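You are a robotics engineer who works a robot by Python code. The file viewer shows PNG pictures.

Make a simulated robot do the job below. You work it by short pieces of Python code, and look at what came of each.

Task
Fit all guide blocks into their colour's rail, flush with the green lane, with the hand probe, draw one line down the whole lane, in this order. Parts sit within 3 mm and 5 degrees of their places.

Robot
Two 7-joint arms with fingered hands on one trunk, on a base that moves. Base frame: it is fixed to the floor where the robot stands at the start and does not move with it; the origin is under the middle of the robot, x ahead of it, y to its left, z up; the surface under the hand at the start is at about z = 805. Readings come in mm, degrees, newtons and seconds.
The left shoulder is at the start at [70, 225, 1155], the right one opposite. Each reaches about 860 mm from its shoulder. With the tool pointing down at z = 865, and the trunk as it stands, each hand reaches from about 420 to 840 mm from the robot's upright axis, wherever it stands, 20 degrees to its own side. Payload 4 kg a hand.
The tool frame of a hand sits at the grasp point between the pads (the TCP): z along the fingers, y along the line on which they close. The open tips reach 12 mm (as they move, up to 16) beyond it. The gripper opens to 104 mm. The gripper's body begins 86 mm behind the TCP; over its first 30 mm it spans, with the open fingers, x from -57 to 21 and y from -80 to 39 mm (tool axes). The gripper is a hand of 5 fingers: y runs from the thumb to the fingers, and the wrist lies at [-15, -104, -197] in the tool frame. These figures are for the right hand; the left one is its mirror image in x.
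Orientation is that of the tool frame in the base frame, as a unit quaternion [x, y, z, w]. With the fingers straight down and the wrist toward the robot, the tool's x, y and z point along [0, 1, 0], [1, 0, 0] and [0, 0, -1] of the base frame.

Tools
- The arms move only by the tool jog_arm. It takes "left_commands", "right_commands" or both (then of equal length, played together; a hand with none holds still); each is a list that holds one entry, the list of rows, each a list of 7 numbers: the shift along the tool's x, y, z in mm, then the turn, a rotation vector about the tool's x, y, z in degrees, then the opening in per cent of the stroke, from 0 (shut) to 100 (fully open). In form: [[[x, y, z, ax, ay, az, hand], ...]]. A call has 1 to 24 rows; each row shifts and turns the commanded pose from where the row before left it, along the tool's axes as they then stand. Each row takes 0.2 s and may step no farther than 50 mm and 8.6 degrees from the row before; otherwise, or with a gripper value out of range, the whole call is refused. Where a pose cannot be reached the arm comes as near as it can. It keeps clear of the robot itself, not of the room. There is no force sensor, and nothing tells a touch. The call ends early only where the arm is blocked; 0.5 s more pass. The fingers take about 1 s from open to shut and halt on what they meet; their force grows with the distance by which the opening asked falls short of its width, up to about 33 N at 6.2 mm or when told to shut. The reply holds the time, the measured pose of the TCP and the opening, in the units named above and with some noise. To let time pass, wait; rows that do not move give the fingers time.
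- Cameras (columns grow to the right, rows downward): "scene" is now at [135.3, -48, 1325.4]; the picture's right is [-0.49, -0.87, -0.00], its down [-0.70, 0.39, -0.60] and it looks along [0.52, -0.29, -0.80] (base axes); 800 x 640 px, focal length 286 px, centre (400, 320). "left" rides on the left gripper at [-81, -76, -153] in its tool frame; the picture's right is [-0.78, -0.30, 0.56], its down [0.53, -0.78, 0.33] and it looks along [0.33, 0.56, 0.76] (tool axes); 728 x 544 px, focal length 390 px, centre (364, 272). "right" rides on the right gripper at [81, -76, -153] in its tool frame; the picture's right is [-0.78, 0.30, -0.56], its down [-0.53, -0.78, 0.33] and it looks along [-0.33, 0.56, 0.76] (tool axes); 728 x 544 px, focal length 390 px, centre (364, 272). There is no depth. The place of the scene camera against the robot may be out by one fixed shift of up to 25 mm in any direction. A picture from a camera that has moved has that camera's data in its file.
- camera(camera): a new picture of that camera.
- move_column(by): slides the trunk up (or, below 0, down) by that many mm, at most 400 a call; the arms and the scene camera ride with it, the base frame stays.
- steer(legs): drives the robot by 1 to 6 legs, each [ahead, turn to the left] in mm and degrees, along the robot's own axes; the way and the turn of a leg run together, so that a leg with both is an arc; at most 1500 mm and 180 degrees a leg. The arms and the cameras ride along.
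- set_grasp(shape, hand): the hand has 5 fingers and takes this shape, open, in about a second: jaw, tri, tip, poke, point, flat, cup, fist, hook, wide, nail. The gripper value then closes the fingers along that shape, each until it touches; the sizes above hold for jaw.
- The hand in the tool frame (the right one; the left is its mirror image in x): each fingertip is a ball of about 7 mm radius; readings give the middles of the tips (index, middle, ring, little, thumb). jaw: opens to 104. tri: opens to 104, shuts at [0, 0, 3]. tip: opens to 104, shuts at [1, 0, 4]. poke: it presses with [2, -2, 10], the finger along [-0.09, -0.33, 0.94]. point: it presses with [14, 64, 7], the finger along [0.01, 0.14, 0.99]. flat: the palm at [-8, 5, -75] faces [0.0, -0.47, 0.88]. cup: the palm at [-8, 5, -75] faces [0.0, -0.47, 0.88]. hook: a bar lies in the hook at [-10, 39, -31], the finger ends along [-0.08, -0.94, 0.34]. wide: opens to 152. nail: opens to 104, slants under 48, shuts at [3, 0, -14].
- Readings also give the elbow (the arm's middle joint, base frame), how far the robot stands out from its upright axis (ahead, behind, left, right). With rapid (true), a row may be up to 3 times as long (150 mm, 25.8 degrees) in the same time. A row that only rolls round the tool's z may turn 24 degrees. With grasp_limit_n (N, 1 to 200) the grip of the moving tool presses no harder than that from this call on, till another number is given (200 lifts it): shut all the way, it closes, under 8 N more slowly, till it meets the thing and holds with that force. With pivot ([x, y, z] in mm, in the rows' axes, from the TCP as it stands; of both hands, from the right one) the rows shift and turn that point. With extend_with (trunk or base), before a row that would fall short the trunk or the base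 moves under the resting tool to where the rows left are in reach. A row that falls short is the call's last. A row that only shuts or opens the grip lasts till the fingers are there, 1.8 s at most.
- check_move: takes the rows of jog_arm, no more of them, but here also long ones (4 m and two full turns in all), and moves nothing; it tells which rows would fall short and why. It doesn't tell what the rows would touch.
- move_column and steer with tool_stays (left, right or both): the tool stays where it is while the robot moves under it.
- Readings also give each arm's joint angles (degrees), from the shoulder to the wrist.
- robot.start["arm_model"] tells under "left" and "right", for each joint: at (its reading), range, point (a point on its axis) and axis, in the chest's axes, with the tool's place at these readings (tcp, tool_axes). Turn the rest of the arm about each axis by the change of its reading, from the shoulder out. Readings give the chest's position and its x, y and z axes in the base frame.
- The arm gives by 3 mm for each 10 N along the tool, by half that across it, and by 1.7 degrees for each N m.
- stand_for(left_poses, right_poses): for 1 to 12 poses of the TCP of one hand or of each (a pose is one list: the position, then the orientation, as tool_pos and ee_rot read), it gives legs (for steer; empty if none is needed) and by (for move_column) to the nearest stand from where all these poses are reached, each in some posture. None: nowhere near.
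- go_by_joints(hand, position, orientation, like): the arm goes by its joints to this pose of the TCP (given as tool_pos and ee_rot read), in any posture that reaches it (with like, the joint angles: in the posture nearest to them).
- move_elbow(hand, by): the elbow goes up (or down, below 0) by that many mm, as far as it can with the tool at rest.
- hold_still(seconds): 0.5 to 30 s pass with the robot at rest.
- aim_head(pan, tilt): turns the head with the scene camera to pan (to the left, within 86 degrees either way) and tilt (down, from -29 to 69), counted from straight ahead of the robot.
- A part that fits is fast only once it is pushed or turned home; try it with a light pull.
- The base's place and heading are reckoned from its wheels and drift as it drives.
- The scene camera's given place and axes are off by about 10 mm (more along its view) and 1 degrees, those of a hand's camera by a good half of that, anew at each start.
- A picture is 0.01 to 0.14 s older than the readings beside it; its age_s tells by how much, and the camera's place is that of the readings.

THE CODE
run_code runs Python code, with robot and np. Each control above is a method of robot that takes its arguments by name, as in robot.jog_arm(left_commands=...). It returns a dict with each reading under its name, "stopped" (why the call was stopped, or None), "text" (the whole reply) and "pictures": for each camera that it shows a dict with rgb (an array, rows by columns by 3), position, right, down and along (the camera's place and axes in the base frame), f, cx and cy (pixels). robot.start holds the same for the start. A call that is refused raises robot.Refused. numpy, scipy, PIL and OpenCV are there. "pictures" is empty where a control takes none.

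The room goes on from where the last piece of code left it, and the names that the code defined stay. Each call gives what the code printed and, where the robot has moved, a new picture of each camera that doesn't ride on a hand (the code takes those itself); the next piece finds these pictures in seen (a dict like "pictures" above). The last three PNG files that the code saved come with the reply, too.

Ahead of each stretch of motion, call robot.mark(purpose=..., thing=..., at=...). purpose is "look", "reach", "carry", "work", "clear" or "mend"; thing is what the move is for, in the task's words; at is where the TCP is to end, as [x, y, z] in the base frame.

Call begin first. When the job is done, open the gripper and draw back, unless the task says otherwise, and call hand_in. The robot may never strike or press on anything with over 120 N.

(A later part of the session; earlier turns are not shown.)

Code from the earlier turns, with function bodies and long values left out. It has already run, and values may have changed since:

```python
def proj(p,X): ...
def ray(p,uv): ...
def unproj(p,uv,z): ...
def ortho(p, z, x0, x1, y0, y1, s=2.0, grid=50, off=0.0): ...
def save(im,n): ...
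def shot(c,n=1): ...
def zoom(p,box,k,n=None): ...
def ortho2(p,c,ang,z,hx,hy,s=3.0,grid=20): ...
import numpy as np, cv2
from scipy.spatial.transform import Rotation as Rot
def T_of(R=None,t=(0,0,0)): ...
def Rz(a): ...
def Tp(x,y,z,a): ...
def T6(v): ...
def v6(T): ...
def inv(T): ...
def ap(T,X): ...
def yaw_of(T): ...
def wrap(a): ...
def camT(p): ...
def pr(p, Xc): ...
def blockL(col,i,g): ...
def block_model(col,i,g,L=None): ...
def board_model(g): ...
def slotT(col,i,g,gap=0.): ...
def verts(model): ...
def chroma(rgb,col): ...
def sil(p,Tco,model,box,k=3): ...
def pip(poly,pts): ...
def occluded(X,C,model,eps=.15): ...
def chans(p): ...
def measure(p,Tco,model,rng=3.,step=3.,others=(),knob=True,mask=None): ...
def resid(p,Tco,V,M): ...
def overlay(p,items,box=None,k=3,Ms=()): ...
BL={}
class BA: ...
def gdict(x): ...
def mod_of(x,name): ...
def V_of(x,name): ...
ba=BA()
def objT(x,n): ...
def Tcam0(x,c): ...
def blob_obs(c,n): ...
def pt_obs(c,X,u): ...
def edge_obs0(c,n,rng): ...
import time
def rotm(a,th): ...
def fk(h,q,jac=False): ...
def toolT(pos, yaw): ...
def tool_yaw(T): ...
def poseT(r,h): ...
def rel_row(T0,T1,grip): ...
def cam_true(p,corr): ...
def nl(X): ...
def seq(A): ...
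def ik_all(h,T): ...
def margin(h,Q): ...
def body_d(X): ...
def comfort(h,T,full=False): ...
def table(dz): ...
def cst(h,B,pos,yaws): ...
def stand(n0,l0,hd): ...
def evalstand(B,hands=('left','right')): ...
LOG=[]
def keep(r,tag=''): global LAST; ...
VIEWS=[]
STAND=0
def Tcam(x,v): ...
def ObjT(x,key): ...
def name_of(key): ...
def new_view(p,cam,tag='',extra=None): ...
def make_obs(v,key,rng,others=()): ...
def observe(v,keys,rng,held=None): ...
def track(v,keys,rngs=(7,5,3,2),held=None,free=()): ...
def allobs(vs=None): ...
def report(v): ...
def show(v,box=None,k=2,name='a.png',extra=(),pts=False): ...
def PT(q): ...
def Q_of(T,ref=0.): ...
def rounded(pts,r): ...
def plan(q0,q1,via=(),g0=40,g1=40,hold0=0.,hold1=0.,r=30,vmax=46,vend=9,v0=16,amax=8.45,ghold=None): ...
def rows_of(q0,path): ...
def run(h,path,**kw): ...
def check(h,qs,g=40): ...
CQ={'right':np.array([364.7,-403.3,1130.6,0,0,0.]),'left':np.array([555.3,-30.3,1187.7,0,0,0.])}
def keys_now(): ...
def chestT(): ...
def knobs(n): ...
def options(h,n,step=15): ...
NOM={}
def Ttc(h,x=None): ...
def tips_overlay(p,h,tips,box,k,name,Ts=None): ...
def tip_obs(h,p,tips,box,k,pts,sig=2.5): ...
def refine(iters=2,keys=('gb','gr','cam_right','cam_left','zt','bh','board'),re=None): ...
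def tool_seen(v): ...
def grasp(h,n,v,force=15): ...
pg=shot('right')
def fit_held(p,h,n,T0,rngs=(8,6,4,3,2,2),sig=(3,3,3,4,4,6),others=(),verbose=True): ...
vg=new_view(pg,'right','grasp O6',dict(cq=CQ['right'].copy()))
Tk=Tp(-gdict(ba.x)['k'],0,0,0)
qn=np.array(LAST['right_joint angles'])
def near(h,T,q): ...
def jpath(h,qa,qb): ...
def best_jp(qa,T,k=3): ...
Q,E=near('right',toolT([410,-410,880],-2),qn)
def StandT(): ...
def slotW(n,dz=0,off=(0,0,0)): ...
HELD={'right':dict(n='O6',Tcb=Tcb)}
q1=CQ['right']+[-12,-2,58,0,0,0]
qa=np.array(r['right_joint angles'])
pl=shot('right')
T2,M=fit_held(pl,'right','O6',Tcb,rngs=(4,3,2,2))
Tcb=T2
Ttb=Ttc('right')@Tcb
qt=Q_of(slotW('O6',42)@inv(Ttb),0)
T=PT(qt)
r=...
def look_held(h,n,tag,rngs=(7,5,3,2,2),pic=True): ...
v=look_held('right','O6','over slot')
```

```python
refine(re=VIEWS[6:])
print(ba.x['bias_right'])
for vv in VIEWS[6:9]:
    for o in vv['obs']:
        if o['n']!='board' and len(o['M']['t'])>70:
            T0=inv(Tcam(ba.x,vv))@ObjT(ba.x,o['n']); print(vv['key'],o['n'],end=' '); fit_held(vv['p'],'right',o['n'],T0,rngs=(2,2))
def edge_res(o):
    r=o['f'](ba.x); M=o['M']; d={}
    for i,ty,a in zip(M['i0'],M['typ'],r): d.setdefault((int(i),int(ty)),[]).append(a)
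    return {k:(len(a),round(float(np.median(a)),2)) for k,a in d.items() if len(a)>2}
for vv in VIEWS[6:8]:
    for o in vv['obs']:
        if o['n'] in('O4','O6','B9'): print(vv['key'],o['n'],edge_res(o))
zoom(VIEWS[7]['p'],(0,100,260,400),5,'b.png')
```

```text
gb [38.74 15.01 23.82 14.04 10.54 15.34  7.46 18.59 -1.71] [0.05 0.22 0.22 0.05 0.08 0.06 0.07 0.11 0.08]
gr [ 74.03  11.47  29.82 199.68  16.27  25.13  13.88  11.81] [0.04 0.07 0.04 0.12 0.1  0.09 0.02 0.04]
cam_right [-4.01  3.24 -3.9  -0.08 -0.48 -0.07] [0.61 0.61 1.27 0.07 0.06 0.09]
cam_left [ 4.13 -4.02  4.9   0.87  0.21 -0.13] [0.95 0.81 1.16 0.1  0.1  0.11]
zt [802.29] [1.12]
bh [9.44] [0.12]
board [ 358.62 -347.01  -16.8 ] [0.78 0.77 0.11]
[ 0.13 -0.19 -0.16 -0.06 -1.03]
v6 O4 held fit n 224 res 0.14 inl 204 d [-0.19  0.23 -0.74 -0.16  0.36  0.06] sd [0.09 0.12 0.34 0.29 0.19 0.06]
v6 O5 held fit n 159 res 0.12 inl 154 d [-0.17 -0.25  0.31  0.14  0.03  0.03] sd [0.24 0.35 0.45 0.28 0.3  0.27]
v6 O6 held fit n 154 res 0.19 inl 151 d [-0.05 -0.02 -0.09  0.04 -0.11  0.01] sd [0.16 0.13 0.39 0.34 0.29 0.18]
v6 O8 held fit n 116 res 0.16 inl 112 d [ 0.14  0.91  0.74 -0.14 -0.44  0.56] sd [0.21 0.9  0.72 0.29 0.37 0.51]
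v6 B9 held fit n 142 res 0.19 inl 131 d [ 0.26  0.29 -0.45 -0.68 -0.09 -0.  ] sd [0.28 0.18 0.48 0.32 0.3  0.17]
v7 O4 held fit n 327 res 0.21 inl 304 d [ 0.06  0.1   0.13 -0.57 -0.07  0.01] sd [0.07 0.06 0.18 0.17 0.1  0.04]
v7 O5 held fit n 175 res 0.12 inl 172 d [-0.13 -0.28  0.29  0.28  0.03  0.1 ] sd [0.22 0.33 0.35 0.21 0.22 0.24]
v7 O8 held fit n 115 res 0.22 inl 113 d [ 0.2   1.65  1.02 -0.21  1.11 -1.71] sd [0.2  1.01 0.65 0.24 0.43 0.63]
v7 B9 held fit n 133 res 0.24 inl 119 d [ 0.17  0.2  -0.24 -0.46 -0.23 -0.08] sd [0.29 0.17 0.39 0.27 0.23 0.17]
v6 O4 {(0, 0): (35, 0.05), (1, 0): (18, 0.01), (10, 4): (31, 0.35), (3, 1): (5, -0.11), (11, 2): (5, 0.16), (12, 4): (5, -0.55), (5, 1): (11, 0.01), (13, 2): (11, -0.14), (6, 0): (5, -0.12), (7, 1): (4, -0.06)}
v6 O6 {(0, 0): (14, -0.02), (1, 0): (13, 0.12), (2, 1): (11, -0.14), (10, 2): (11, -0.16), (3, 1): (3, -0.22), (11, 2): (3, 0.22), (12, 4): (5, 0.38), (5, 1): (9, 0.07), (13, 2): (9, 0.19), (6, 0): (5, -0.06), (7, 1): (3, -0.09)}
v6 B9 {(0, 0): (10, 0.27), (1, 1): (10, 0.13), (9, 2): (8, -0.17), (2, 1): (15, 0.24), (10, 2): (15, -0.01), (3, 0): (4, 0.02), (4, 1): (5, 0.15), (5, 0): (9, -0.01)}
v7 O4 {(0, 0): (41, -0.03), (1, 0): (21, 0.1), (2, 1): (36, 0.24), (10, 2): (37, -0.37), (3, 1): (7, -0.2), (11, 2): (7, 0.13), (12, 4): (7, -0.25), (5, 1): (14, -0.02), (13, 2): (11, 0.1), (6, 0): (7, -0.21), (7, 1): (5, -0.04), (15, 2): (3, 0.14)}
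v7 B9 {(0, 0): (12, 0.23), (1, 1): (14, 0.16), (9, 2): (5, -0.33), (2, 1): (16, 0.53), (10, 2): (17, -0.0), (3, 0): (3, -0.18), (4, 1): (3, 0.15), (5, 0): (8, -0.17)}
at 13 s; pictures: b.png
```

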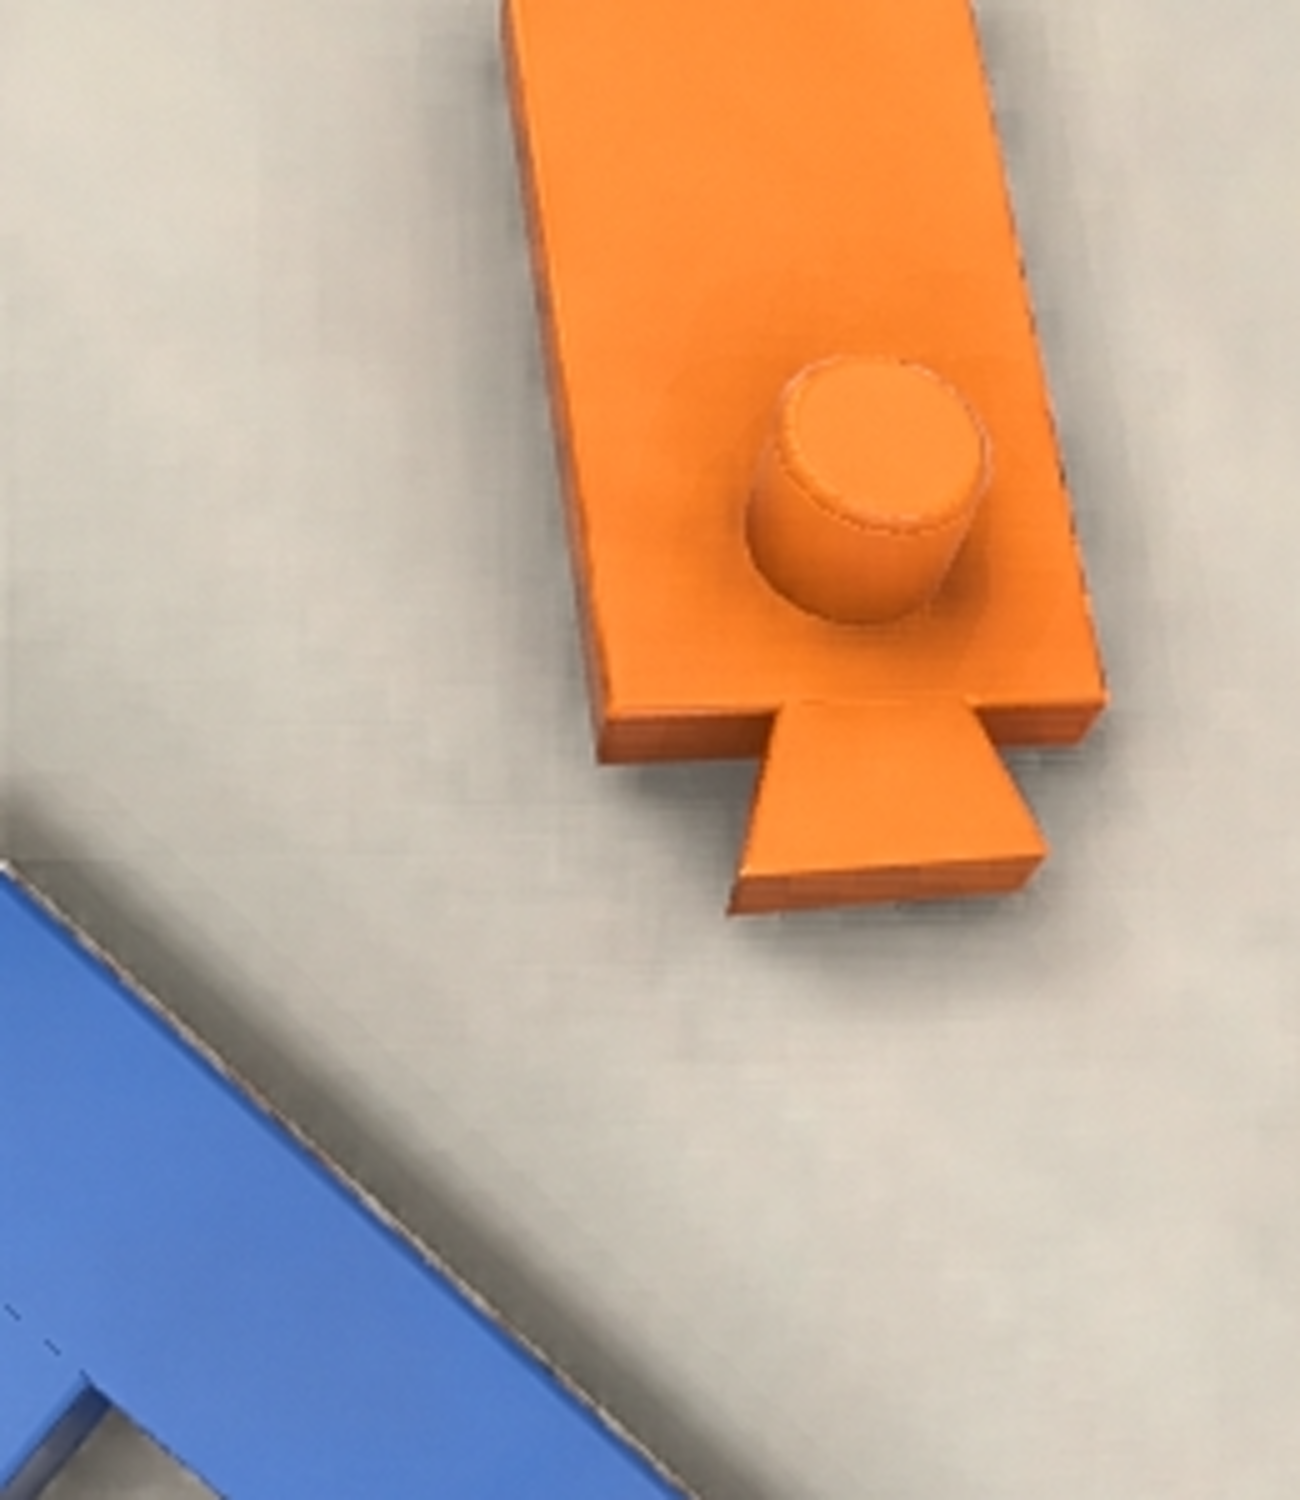

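```python
lib6=r'''
_measure0=measure
def measure(p,Tco,model,**kw):
    M=_measure0(p,Tco,model,**kw)
    if M is None: return None
    cls=[]
    for m in model:
        n=len(m['poly']); b=np.zeros(n,int)
        if m['kind']=='body' and n==8: b[[0,1,2,3,7]]=1
        elif m['kind']=='body': b[0]=3; b[4:-1:4]=3
        cls+=list(b)+list(np.where(b>0,b+1,0))
    M['bev']=np.array(cls)[M['i0']]; M['bi']=M['ci']*5+M['typ']; return M
def resid2(p,Tco,V,M,bev,bias):
    X=V[M['i0']]*(1-M['t'][:,None])+V[M['i1']]*M['t'][:,None]
    X[:,2]+=np.array([0,-bev[0],bev[1],-bev[2],bev[3]])[M['bev']]
    return ((pr(p,ap(Tco,X))-M['uv'])*M['n']).sum(1)+bias[M['bi']]
def make_obs(v,key,rng,others=()):
    p=v['p']; n=name_of(key); c=v['cam']
    Tw=ObjT(ba.x,key); Tco=inv(Tcam(ba.x,v))@Tw
    if key!='board':
        Xc=ap(Tco,[-20,0,5])
        if Xc[2]<40: return None
        u=pr(p,Xc)
        if not(-20<u[0]<p['rgb'].shape[1]+20 and -20<u[1]<p['rgb'].shape[0]+20): return None
    oth=[(inv(To)@Tw,mo) for To,mo in others]
    M=measure(p,Tco,mod_of(ba.x,n),rng=rng,others=oth,step=4.,mask=v.get('mask'))
    if M is None or len(M['t'])<(20 if c!='scene' else 12): return None
    deps=['cam_'+c,v['key'],key,'zt','bias_'+c,'bev']+(['bh','gr'] if key=='board' else ['gb'])+(['board','bh','gr','zp'] if key.endswith('p') else [])+(['stand%d'%v['stand']] if v['stand'] else [])
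    return dict(deps=deps,f=lambda x:resid2(p,inv(Tcam(x,v))@ObjT(x,key),V_of(x,n),M,x['bev'],x['bias_'+c]),sig=.6,w=np.where(M['typ']==4,.25,1.),M=M,cam=c,n=key,c=rng/4,view=v['key'])
def ObjT(x,key):
    if key.endswith('p'):
        b=BL[key[:-1]]; v=x[key]; return objT(x,'board')@slotT(b['col'],b['i'],gdict(x))@Tp(v[0],v[1],x['zp'][0],v[2])
    return objT(x,key)
def fit_held(p,h,n,T0,rngs=(8,6,4,3,2,2),sig=(3,3,3,4,4,6),others=(),verbose=True,Tpri=None):
    g=gdict(ba.x); K=Tp(-g['k'],0,20,0); mod=mod_of(ba.x,n); V=verts(mod); b=BA(); bias=ba.x['bias_'+h]; bev=ba.x['bev']
    Tr=T0 if Tpri is None else Tpri
    b.add('d',v6(inv(Tr@K)@T0@K),np.array(sig,float),mu=np.zeros(6))
    Tf=lambda x:Tr@K@T6(x['d'])@inv(K)
    for rng in rngs:
        T=Tf(b.x); M=measure(p,T,mod,rng=rng,step=2.5,others=[(inv(To)@T,mo) for To,mo in others])
        b.obs=[dict(deps=['d'],f=lambda x:resid2(p,Tf(x),V,M,bev,bias),sig=.6,w=np.where(M['typ']==4,.25,1.),c=rng/4)]; b.solve(iters=4)
    r=b.obs[0]['f'](b.x)
    if verbose: print('held n',len(r),'res %.2f'%(1.48*np.median(np.abs(r))),'inl',int((np.abs(r)<.6).sum()),'d',b.x['d'],'sd',b.sd['d'])
    return Tf(b.x),M
'''
open('lib6.py','w').write(lib6); exec(lib6)
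ba.add('bev',[.4,.2,.4,.2],.4); ba.add('zp',0.,.5)
for c in ('scene','left','right'):
    b=np.tile(ba.x['bias_'+c],3); ba.add('bias_'+c,b,.3,mu=np.tile([0,0,0,0,-.8],3))
for vv in VIEWS: observe(vv,vv['keys'],2,vv['held'])
t0=time.time(); refine(keys=('gb','gr','bev','bias_right','cam_right','zt','bh','board'),re=VIEWS); print(time.time()-t0)
for vv in VIEWS[6:9]:
    report(vv)
    for o in vv['obs']:
        if o['n']!='board' and len(o['M']['t'])>80:
            T0=inv(Tcam(ba.x,vv))@ObjT(ba.x,o['n']); print('  ',o['n'],end=' '); fit_held(vv['p'],'right',o['n'],T0,rngs=(2,2))
Tg,_=fit_held(pg,'right','O6',inv(Tcam(ba.x,vg))@ObjT(ba.x,'O6'))
for p_ in (pl,v['p']): fit_held(p_,'right','O6',Tg,rngs=(5,4,3,2,2))
```

```text
gb [38.69 14.89 23.71 14.06 10.43 15.28  7.47 18.46 -1.82] [0.05 0.25 0.25 0.05 0.15 0.07 0.07 0.12 0.08]
gr [ 74.    11.34  29.79 199.83  16.3   25.12  13.88  11.91] [0.04 0.08 0.04 0.13 0.1  0.09 0.03 0.12]
bev [ 0.22 -0.29 -0.2  -0.09] [0.06 0.13 0.07 0.11]
bias_right [ 0.18 -0.16 -0.03  0.02 -1.06  0.1  -0.2  -0.31 -0.01 -0.83  0.01 -0.   -0.   -0.   -0.8 ] [0.04 0.05 0.06 0.09 0.13 0.05 0.05 0.05 0.11 0.25 0.12 0.3  0.3  0.3  0.3 ]
cam_right [-4.21  3.3  -3.95 -0.08 -0.43 -0.07] [0.61 0.61 1.28 0.07 0.06 0.09]
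zt [802.73] [1.14]
bh [9.08] [0.19]
board [ 358.57 -347.02  -16.81] [0.78 0.78 0.11]
13.704651832580566
v6 right hover O6 [-0.37  0.35  0.24  0.    0.02  0.02] board:178/0.09 O4:143/0.15 O5:102/0.12 O6:101/0.15 O8:76/0.16 B9:93/0.28
   O4 held n 224 res 0.13 inl 204 d [-0.11  0.15 -0.42 -0.15  0.2   0.04] sd [0.11 0.14 0.41 0.3  0.22 0.08]
   O5 held n 159 res 0.12 inl 155 d [ 0.   -0.   -0.01  0.18 -0.01  0.04] sd [0.24 0.35 0.45 0.28 0.3  0.27]
   O6 held n 154 res 0.15 inl 151 d [-0.03 -0.   -0.14  0.05  0.17  0.04] sd [0.16 0.13 0.39 0.34 0.29 0.18]
   B9 held n 142 res 0.17 inl 129 d [-0.14  0.05  0.32 -0.78  0.28  0.04] sd [0.27 0.18 0.48 0.33 0.29 0.17]
v7 right grasp O6 [-0.63  0.44  0.34  0.09  0.04  0.02] board:180/0.11 O4:210/0.19 O5:112/0.15 O8:76/0.32 B9:89/0.24
   O4 held n 327 res 0.20 inl 305 d [-0.02  0.13 -0.1  -0.43  0.05  0.03] sd [0.07 0.06 0.18 0.17 0.1  0.05]
   O5 held n 174 res 0.12 inl 171 d [ 0.02  0.02 -0.03  0.34  0.01  0.13] sd [0.22 0.33 0.34 0.21 0.23 0.24]
   B9 held n 136 res 0.20 inl 113 d [-0.24 -0.06  0.36 -0.46  0.11 -0.  ] sd [0.29 0.17 0.4  0.28 0.23 0.17]
v8 right over slot [ 0.86 -0.86 -0.66 -0.02 -0.01 -0.05] board:985/0.09 O7:55/0.17 O9:45/0.24 B9:50/0.16
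held n 130 res 0.18 inl 123 d [-0.1  -0.16  0.14 -0.03 -0.11  1.08] sd [0.19 0.15 0.41 0.32 0.33 0.17]
held n 115 res 0.22 inl 104 d [-1.17  0.58 -0.81 -0.73 -0.03 -2.17] sd [0.23 0.21 0.5  0.43 0.34 0.2 ]
held n 94 res 0.32 inl 84 d [-0.64  0.68 -0.5   0.25  0.04  0.67] sd [0.28 0.23 0.58 0.42 0.43 0.23]
at 13 s; pictures: none, as the robot has not moved
```

```python
GAP=.62
HELD['right']['Tg']=Tg
def meas_held(v,h,n,rngs=(5,4,3,2,2)):
    oth=[(inv(Tcam(ba.x,v))@ObjT(ba.x,k),mod_of(ba.x,name_of(k))) for k in keys_now() if k=='board' or (k.endswith('p') and k[0]==n[0] and abs(BL[k[:2]]['i']-BL[n]['i'])==1)]
    T,M=fit_held(v['p'],h,n,HELD[h]['Tcb'],rngs=rngs,sig=(2,2,HELD[h].get('sz',.25),2,2,6),Tpri=HELD[h]['Tg']@Tp(0,0,-.15,0),others=oth)
    HELD[h]['Tcb']=T; v['Tcb']=T; v['Mh']=M; v['hn']=n; return T
def look_held(h,n,tag,rngs=(7,5,3,2,2),pic='a.png',box=(200,190,520,480),k=3):
    v=new_view(shot(h,2),h,tag,dict(cq=CQ[h].copy())); mod=mod_of(ba.x,n)
    track(v,keys_now(),rngs[:2],held=(Tcam(ba.x,v)@HELD[h]['Tcb'],mod))
    T=meas_held(v,h,n)
    track(v,keys_now(),rngs[2:],held=(Tcam(ba.x,v)@T,mod))
    v['e']=e=inv(slotW(n,0,(-GAP,0,0)))@Tcam(ba.x,v)@T
    report(v); print('  BLOCK off its place',v6(e),'tool seen - cmd',Q_of(inv(StandT())@tool_seen(v),CQ[h][3])-CQ[h])
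    if pic:
        Ti=inv(Tcam(ba.x,v)); save(overlay(v['p'],[(Ti@ObjT(ba.x,o['n']),mod_of(ba.x,name_of(o['n']))) for o in v['obs'] if o['n']=='board']+[(T,mod)],box,k,[v['Mh']]),pic)
    return v
def aligned(h,n,v,dz,off=(0,0,0),ktilt=.6):
    Tt=tool_seen(v); Tb=Tcam(ba.x,v)@v['Tcb']; S=slotW(n,dz,(-GAP+off[0],off[1],off[2])); e=v6(inv(S)@Tb)
    keepT=np.array([a-np.sign(a)*max(0,abs(a)-.5)*1. if ktilt else a for a in e[3:5]])
    Tn=S@T6([0,0,0,keepT[0],keepT[1],0])@inv(Tb)@Tt
    return Q_of(PT(CQ[h])@inv(Tt)@Tn,CQ[h][3])
meas_held(v,'right','O6'); print(v6(inv(slotW('O6',0,(-GAP,0,0)))@Tcam(ba.x,v)@v['Tcb']))
q1=aligned('right','O6',v,14.5); print(q1-CQ['right'])
r=run('right',plan(CQ['right'],q1,via=[np.r_[q1[:2],q1[2]+12]],g0=0,g1=0,hold1=8,r=8,vend=6))
print(r['right_fingertips'])
v=look_held('right','O6','near slot',k=4)
```

```text
held n 95 res 0.33 inl 84 d [-0.5   0.55 -0.02  0.42  0.08  0.64] sd [0.12 0.13 0.23 0.38 0.41 0.22]
[ 1.23  0.97 42.95  0.38 -0.18  2.48]
[  1.33  -0.06 -28.44  -2.48  -0.01   0.  ]
right rows 2 t 14.2 cmd [ 279.48 -407.26  850.35   -3.38   -0.01    0.  ] err(tool) [ 0.38  0.4  -1.65  0.09 -0.08 -0.22] gap 6.3 q [-48, 28, 38, 136, 45, -62, 1] chest z 1215.8
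[[8.4, 10.1, 4.3], [-9.6, 9.0, 4.5], [-24.4, -3.6, -64.6], [-36.8, -6.4, -69.7], [-0.5, -11.9, 2.9]]
held n 93 res 0.28 inl 84 d [-0.56  0.34  0.08  0.65 -0.31  0.66] sd [0.12 0.11 0.23 0.35 0.39 0.21]
v9 right near slot [ 0.5  -1.24 -0.92  0.    0.03 -0.01] board:998/0.09 O7:57/0.18 O8:35/0.37 O9:45/0.27 B9:51/0.22
  BLOCK off its place [ 0.7  -0.22 14.96  0.56 -0.58  0.5 ] tool seen - cmd [-0.56  0.26 -0.03  0.22  0.13  0.08]
at 14 s; pictures: scene, a.png
```

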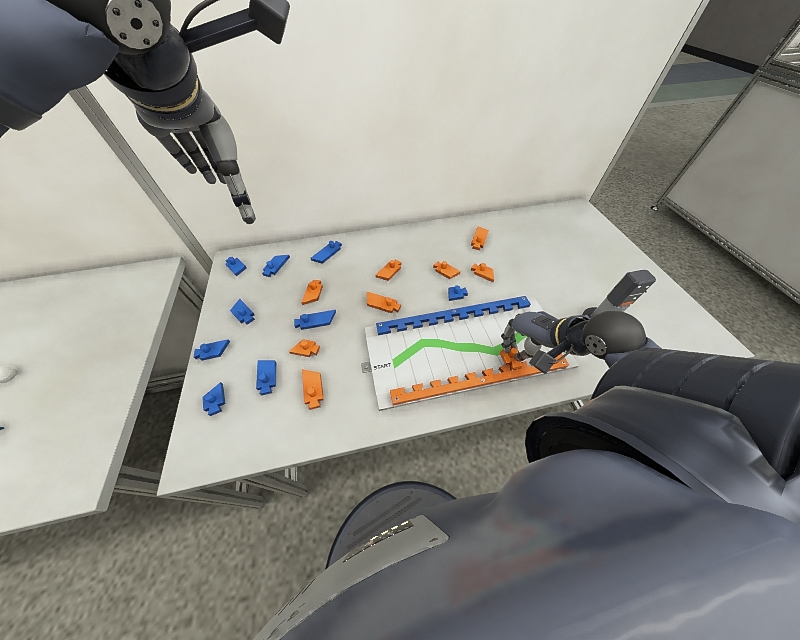

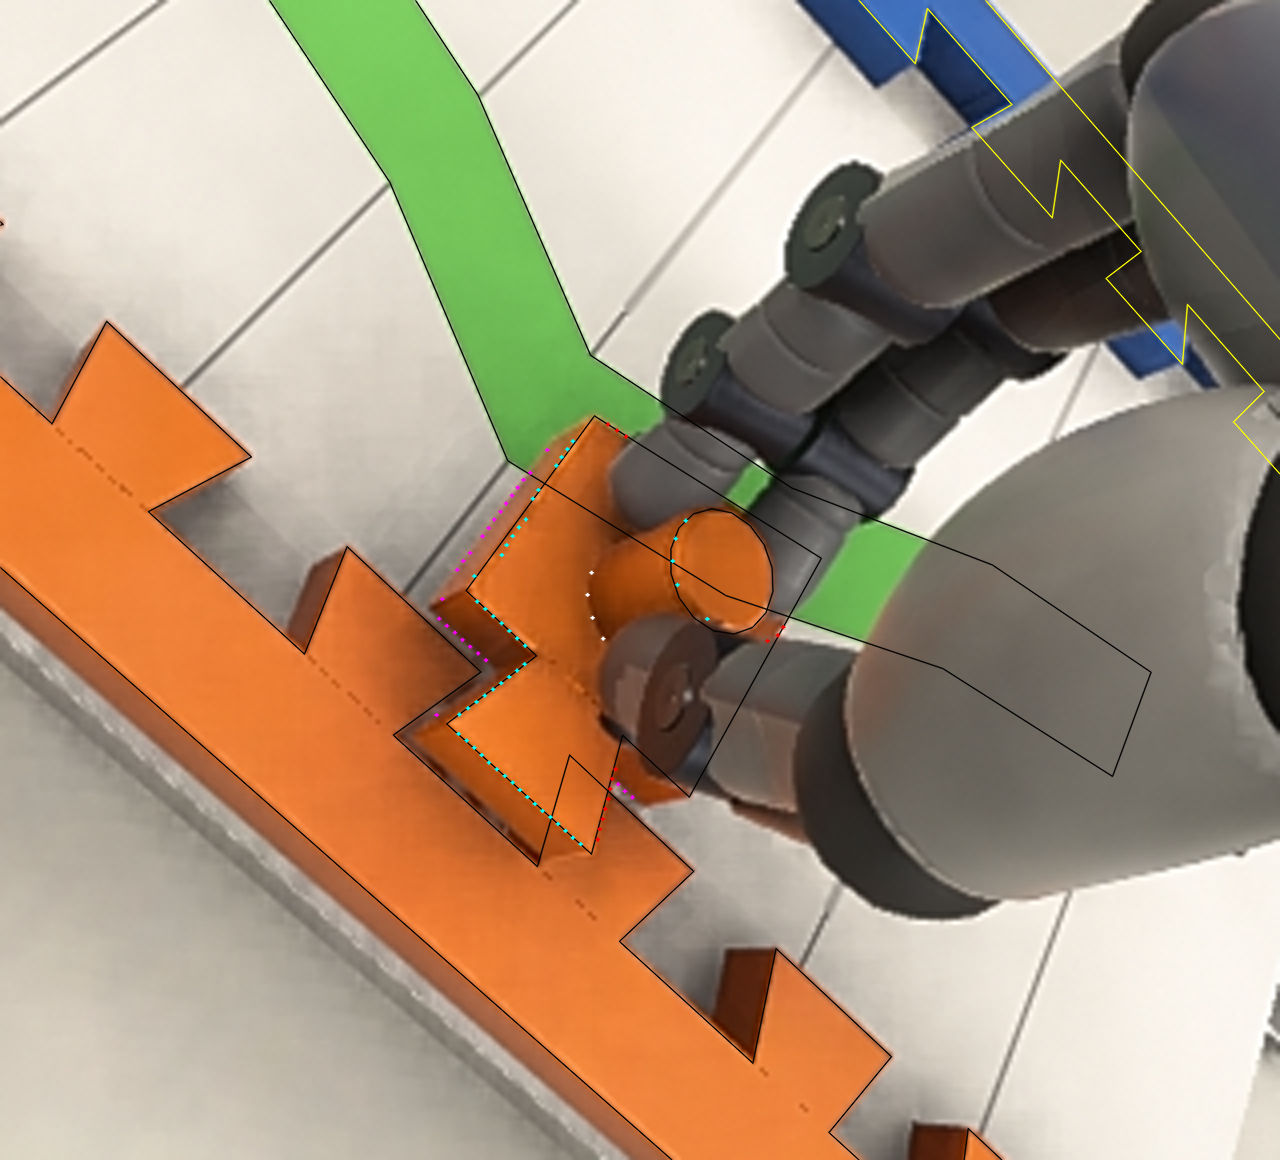

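```python
q1=aligned('right','O6',v,12.4); print(q1-CQ['right'])
r=run('right',[(q1,0)])
v=look_held('right','O6','at slot',box=(270,270,430,430),k=7)
zoom(v['p'],(270,270,430,430),7,'b.png')
```

```text
[ 0.53 -0.56 -2.54 -0.5  -0.09  0.04]
right rows 1 t 14.7 cmd [ 280.01 -407.82  847.81   -3.89   -0.1     0.04] err(tool) [-0.43 -0.68 -0.49  0.1  -0.04 -0.16] gap 6.3 q [-48, 27, 38, 136, 44, -62, 1] chest z 1215.8
held n 91 res 0.22 inl 78 d [-0.58  0.36  0.06  0.47 -0.58  0.61] sd [0.12 0.11 0.23 0.35 0.38 0.21]
v10 right at slot [ 0.91 -0.36 -0.45  0.12  0.06 -0.01] board:1008/0.10 O7:57/0.12 O8:38/0.29 O9:43/0.25 B9:53/0.24
  BLOCK off its place [-0.63  0.75 12.35  0.37 -0.87 -0.06] tool seen - cmd [-0.07 -0.71 -0.16  0.21  0.25  0.05]
at 15 s; pictures: scene, a.png, b.png
```

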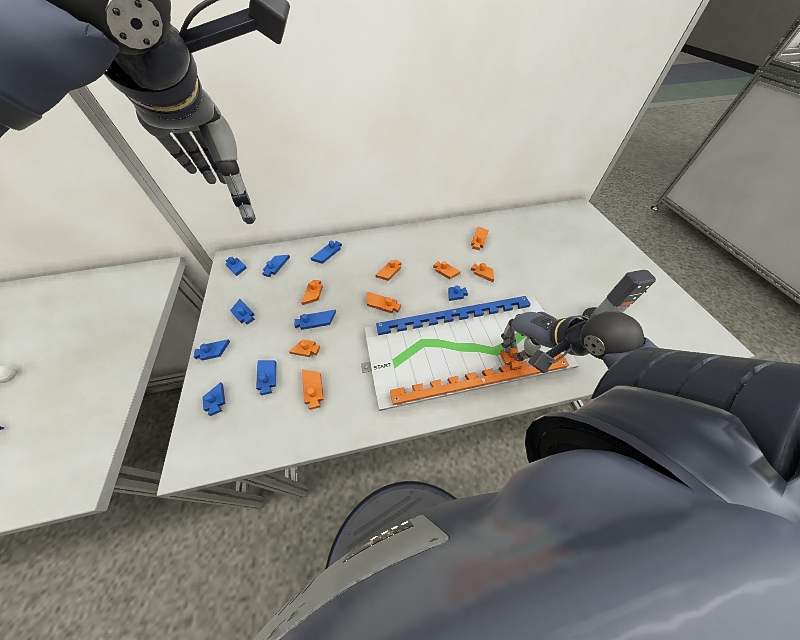

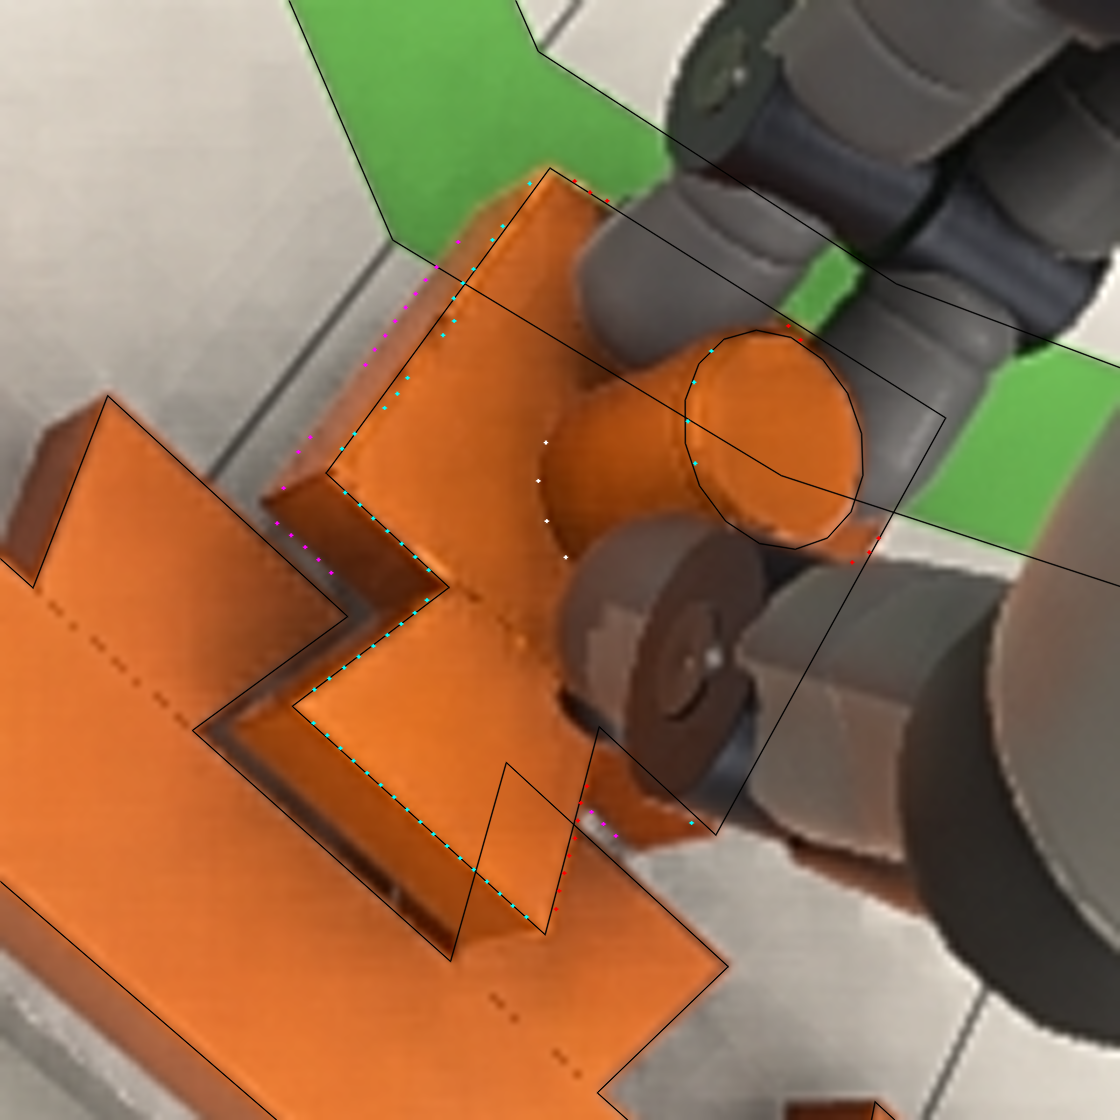

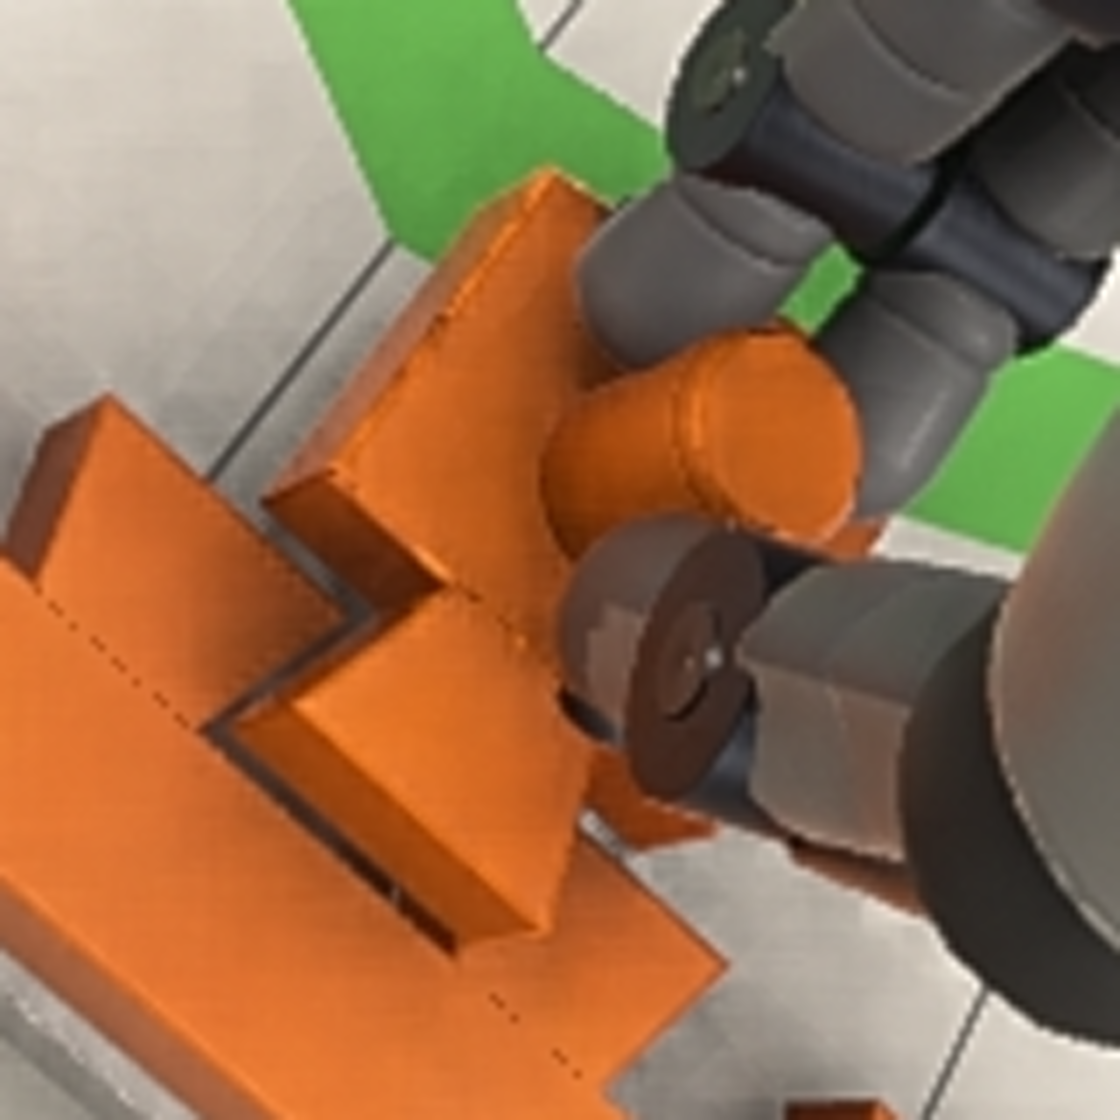

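```python
print([a['age_s'] for a in v['p']['all']])
v=look_held('right','O6','again',pic=None)
for vv in VIEWS[6:]: print(vv['key'],vv['tag'],Q_of(tool_seen(vv),0)-vv['cq'],'| cam reading',Q_of(vv['Trep']@inv(NOM['right']),0)-vv['cq'],'| tcp',np.array(vv['read']['right_tool_pos'])-vv['cq'][:3])
for tag,r in LOG[-3:]: print(r['right_joint angles'],r['chest position'],r['chest axes'])
```

```text
[0.04, 0.04]
held n 90 res 0.21 inl 80 d [-0.57  0.34  0.09  0.54 -0.52  0.62] sd [0.12 0.11 0.23 0.35 0.38 0.21]
v11 right again [ 0.9  -0.36 -0.45  0.12  0.06 -0.01] board:1006/0.10 O7:56/0.14 O8:38/0.29 O9:43/0.23 B9:53/0.24
  BLOCK off its place [-0.65  0.75 12.35  0.44 -0.81 -0.05] tool seen - cmd [-0.07 -0.71 -0.17  0.21  0.25  0.05]
v6 hover O6 [-2.18 -0.3  -1.5  -0.13  0.06 -0.01] | cam reading [-1.95 -0.29 -1.03 -0.11  0.08 -0.01] | tcp [-0.93 -0.17 -1.13]
v7 grasp O6 [-1.74 -1.18 -1.28 -0.13 -0.01 -0.02] | cam reading [-1.69 -1.38 -0.65 -0.15  0.09 -0.03] | tcp [-1.39 -2.15  0.93]
v8 over slot [ 0.05 -0.13 -0.27 -0.27  0.15  0.04] | cam reading [-0.46 -0.1  -1.53 -0.3   0.11  0.06] | tcp [-0.05 -0.8  -0.39]
v9 near slot [-0.56  0.26 -0.03  0.22  0.13  0.08] | cam reading [-1.22 -0.22 -1.47  0.22  0.14  0.1 ] | tcp [0.42 0.36 1.65]
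v10 at slot [-0.07 -0.71 -0.16  0.21  0.25  0.05] | cam reading [-0.76 -0.33 -1.32  0.15  0.37  0.07] | tcp [-0.71 -0.38  0.49]
v11 again [-0.07 -0.71 -0.17  0.21  0.25  0.05] | cam reading [-0.76 -0.33 -1.32  0.15  0.37  0.07] | tcp [-0.71 -0.38  0.49]
[-49.1, 30.0, 43.2, 139.1, 50.3, -65.5, 0.7] [-1.4, -0.9, 1215.8] [[1.0, 0.0, -0.0002], [0.0, 1.0, 0.0002], [0.0002, -0.0002, 1.0]]
[-48.0, 27.5, 38.4, 136.5, 45.1, -62.4, 0.7] [-1.6, -0.9, 1215.8] [[1.0, 0.0, 0.0], [0.0, 1.0, 0.0001], [0.0, -0.0001, 1.0]]
[-47.6, 27.3, 38.0, 136.0, 44.5, -62.3, 0.9] [-1.6, -0.9, 1215.8] [[1.0, 0.0, 0.0], [0.0, 1.0, 0.0001], [0.0, -0.0001, 1.0]]
at 15 s; pictures: none, as the robot has not moved
```

```python
q1=aligned('right','O6',v,12.2); q1[4:]=CQ['right'][4:]; q2=q1-[0,0,2.9,0,0,0]; print(q1-CQ['right'])
r=run('right',[(q1,0),(q2,0)]); print(r['right_fingertips'])
v=look_held('right','O6','entering',box=(270,270,430,430),k=7)
zoom(v['p'],(270,270,430,430),7,'a.png')
```

```text
[-0.52  0.96 -0.07  0.06  0.    0.  ]
right rows 2 t 15.6 cmd [ 279.49 -406.85  844.84   -3.83   -0.1     0.04] err(tool) [-0.06 -0.19  0.04  0.18 -0.12 -0.1 ] gap 6.3 q [-48, 27, 37, 136, 44, -62, 1] chest z 1215.8
[[8.4, 10.1, 4.3], [-9.6, 9.0, 4.5], [-24.4, -3.6, -64.6], [-36.8, -6.4, -69.7], [-0.5, -11.9, 2.9]]
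held n 99 res 0.20 inl 81 d [-0.42  0.3   0.11  1.37 -2.81  0.4 ] sd [0.13 0.11 0.23 0.34 0.44 0.21]
v12 right entering [ 1.    0.21 -0.08  0.   -0.01  0.07] board:984/0.09 O7:57/0.16 O8:38/0.25 O9:40/0.35 B9:53/0.23
  BLOCK off its place [ 1.11 -0.61  9.54  1.3  -3.1  -0.25] tool seen - cmd [ 0.1   0.05 -0.67  0.16  0.25  0.01]
at 16 s; pictures: scene, a.png
```

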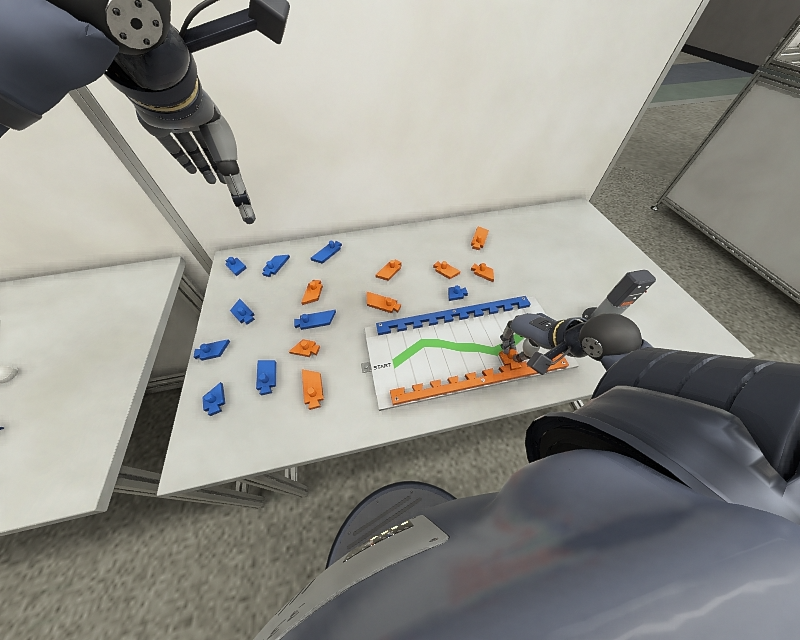

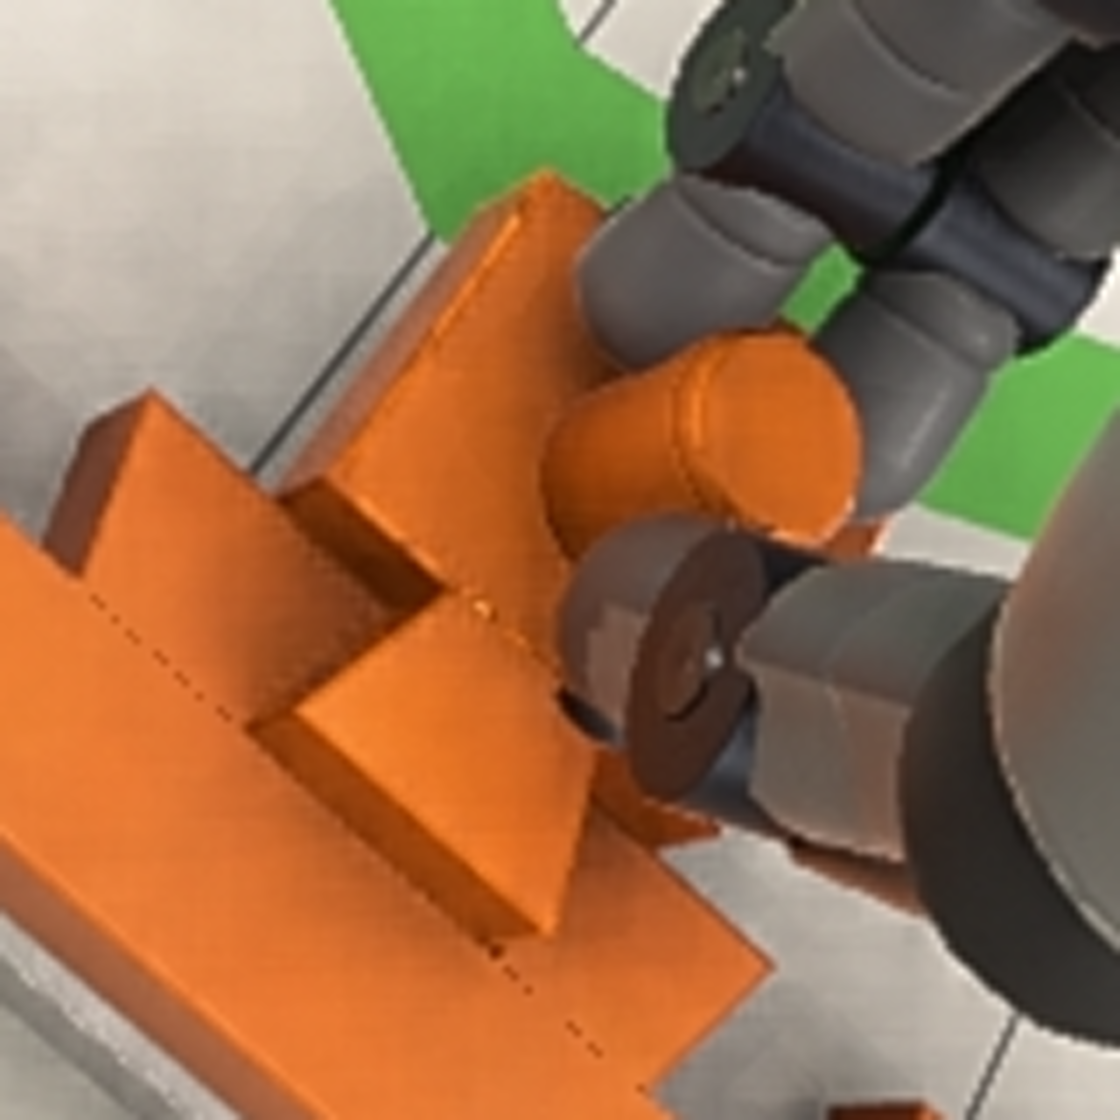

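```python
def sub(M,m): return {k:(a[m] if isinstance(a,np.ndarray) else a) for k,a in M.items()}
def held_change(h,n,va,vb,rng=3):
    """change of the block in the hand between two views, from the top edges"""
    T0=va['Tcb']; g=gdict(ba.x); K=Tp(-g['k'],0,20,0); mod=mod_of(ba.x,n); V=verts(mod); bias=ba.x['bias_'+h]; bev=ba.x['bev']; out=[]
    for vv in (va,vb):
        b=BA(); b.add('d',np.zeros(6),np.array([1,1,1,3,3,3.])); Tf=lambda x:T0@K@T6(x['d'])@inv(K)
        for r_ in (rng+2,rng,2):
            M=measure(vv['p'],Tf(b.x),mod,rng=r_,step=2.); M=sub(M,(M['typ']!=2)&(M['typ']!=4))
            b.obs=[dict(deps=['d'],f=lambda x:resid2(vv['p'],Tf(x),V,M,bev,bias),sig=.6,c=r_/4)]; b.solve(iters=4)
        out.append(b.x['d'].copy())
    d=out[1]-out[0]; return d,T0@K@T6(d)@inv(K)
d,T=held_change('right','O6',VIEWS[11],VIEWS[12]); print(d,v6(inv(slotW('O6',0,(-GAP,0,0)))@Tcam(ba.x,v)@T))
print('unchanged in hand:',v6(inv(slotW('O6',0,(-GAP,0,0)))@Tcam(ba.x,v)@VIEWS[11]['Tcb']))
a=VIEWS[11]['p']['rgb'].astype(float); b_=VIEWS[12]['p']['rgb'].astype(float)
im=np.stack([a.mean(2),b_.mean(2),b_.mean(2)],2); zoom(np.clip(im*1.5,0,255).astype(np.uint8),(290,285,410,415),9,'a.png');
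```

```text
[ 0.07 -0.01  0.1   1.09 -0.37  0.08] [ 0.37 -0.38  9.08  1.57 -1.18  0.04]
unchanged in hand: [ 0.18 -0.78  8.87  0.48 -0.81 -0.04]
at 16 s; pictures: a.png
```

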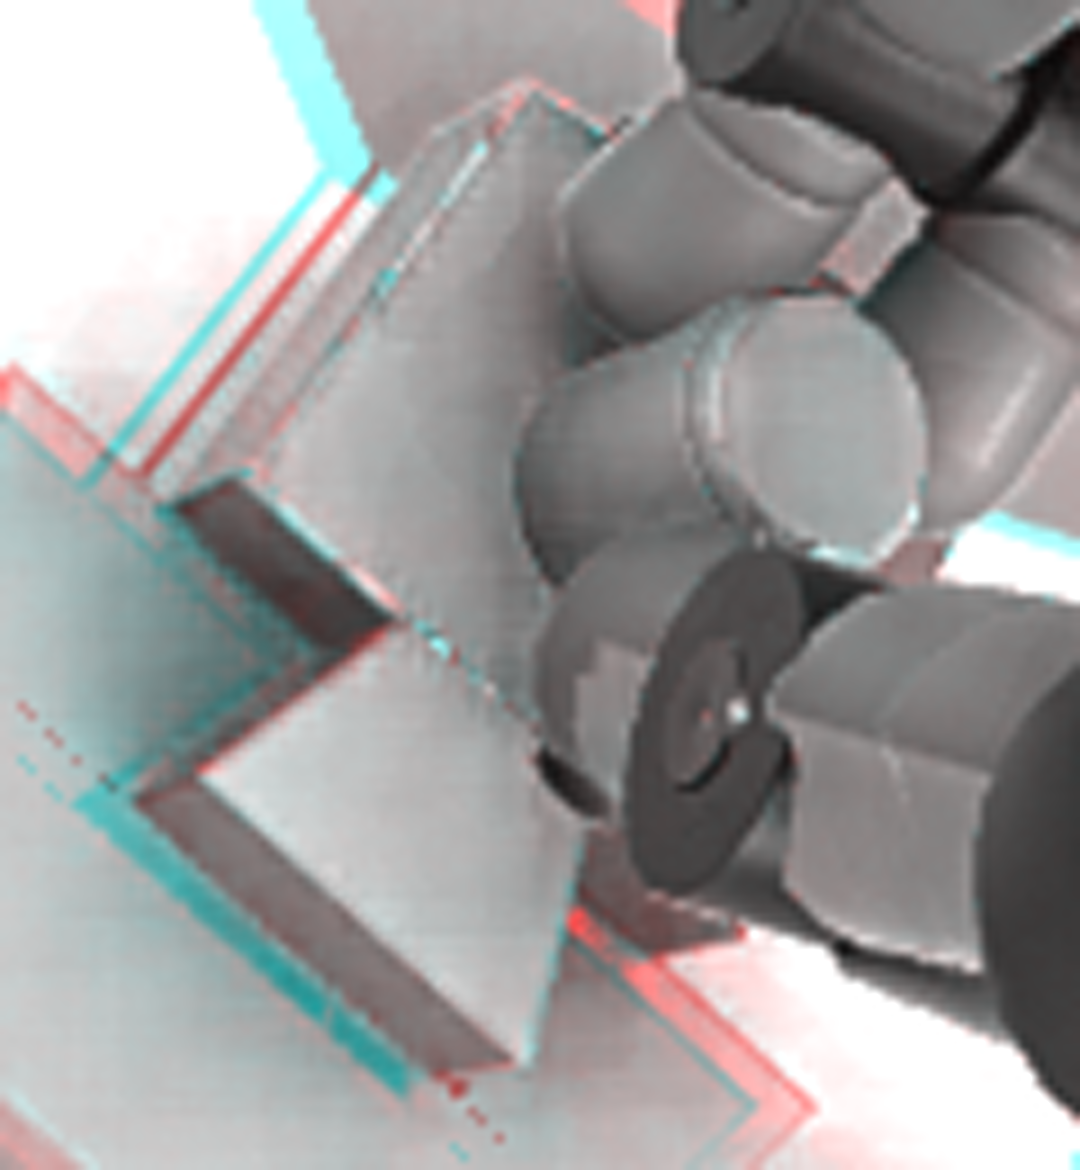

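```python
v['Tcb']=T; HELD['right']['Tcb']=T
dw=slotW('O6')[:3,:3]@[-.2,.35,0]
q0=CQ['right']; q1=q0+np.r_[dw[:2],-4,0,0,0]; q2=q0+np.r_[dw[:2],-9.7,0,0,0]
robot.mark(purpose='work',thing='orange guide block',at=[float(a) for a in q2[:3]])
r=run('right',[(q1,0),(q2,0)]); print(r['right_fingertips'])
def look_in(h,n,tag,vref,pic='a.png'):
    v=new_view(shot(h,2),h,tag,dict(cq=CQ[h].copy())); mod=mod_of(ba.x,n)
    track(v,keys_now(),(7,5,3,2,2),held=(Tcam(ba.x,v)@HELD[h]['Tcb'],mod))
    d,T=held_change(h,n,vref,v); v['Tcb']=T; HELD[h]['Tcb']=T
    v['e']=e=inv(slotW(n,0,(-GAP,0,0)))@Tcam(ba.x,v)@T
    print(v['key'],'in-hand change',d,'\n  BLOCK off its place',v6(e),'tool seen - cmd',Q_of(inv(StandT())@tool_seen(v),CQ[h][3])-CQ[h])
    if pic: zoom(v['p'],(230,220,480,470),4,pic)
    return v
v=look_in('right','O6','seated',VIEWS[11])
```

```text
right rows 2 t 16.3 cmd [ 279.58 -407.25  835.14   -3.83   -0.1     0.04] err(tool) [ 0.39  2.2  -1.06  0.18 -0.12 -0.1 ] gap 8.2 q [-47, 26, 36, 135, 43, -61, 0] chest z 1215.9
[[7.9, 9.4, 3.3], [-9.6, 9.0, 4.5], [-24.4, -3.6, -64.6], [-36.8, -6.4, -69.7], [-0.1, -12.7, 2.6]]
v13 in-hand change [-0.3   0.82 -0.46 -2.95  2.55  2.1 ] 
  BLOCK off its place [-1.62 -0.43 -0.58 -2.51  1.82  2.07] tool seen - cmd [0.56 0.26 0.71 0.18 0.17 0.02]
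at 16 s; pictures: scene, a.png
```

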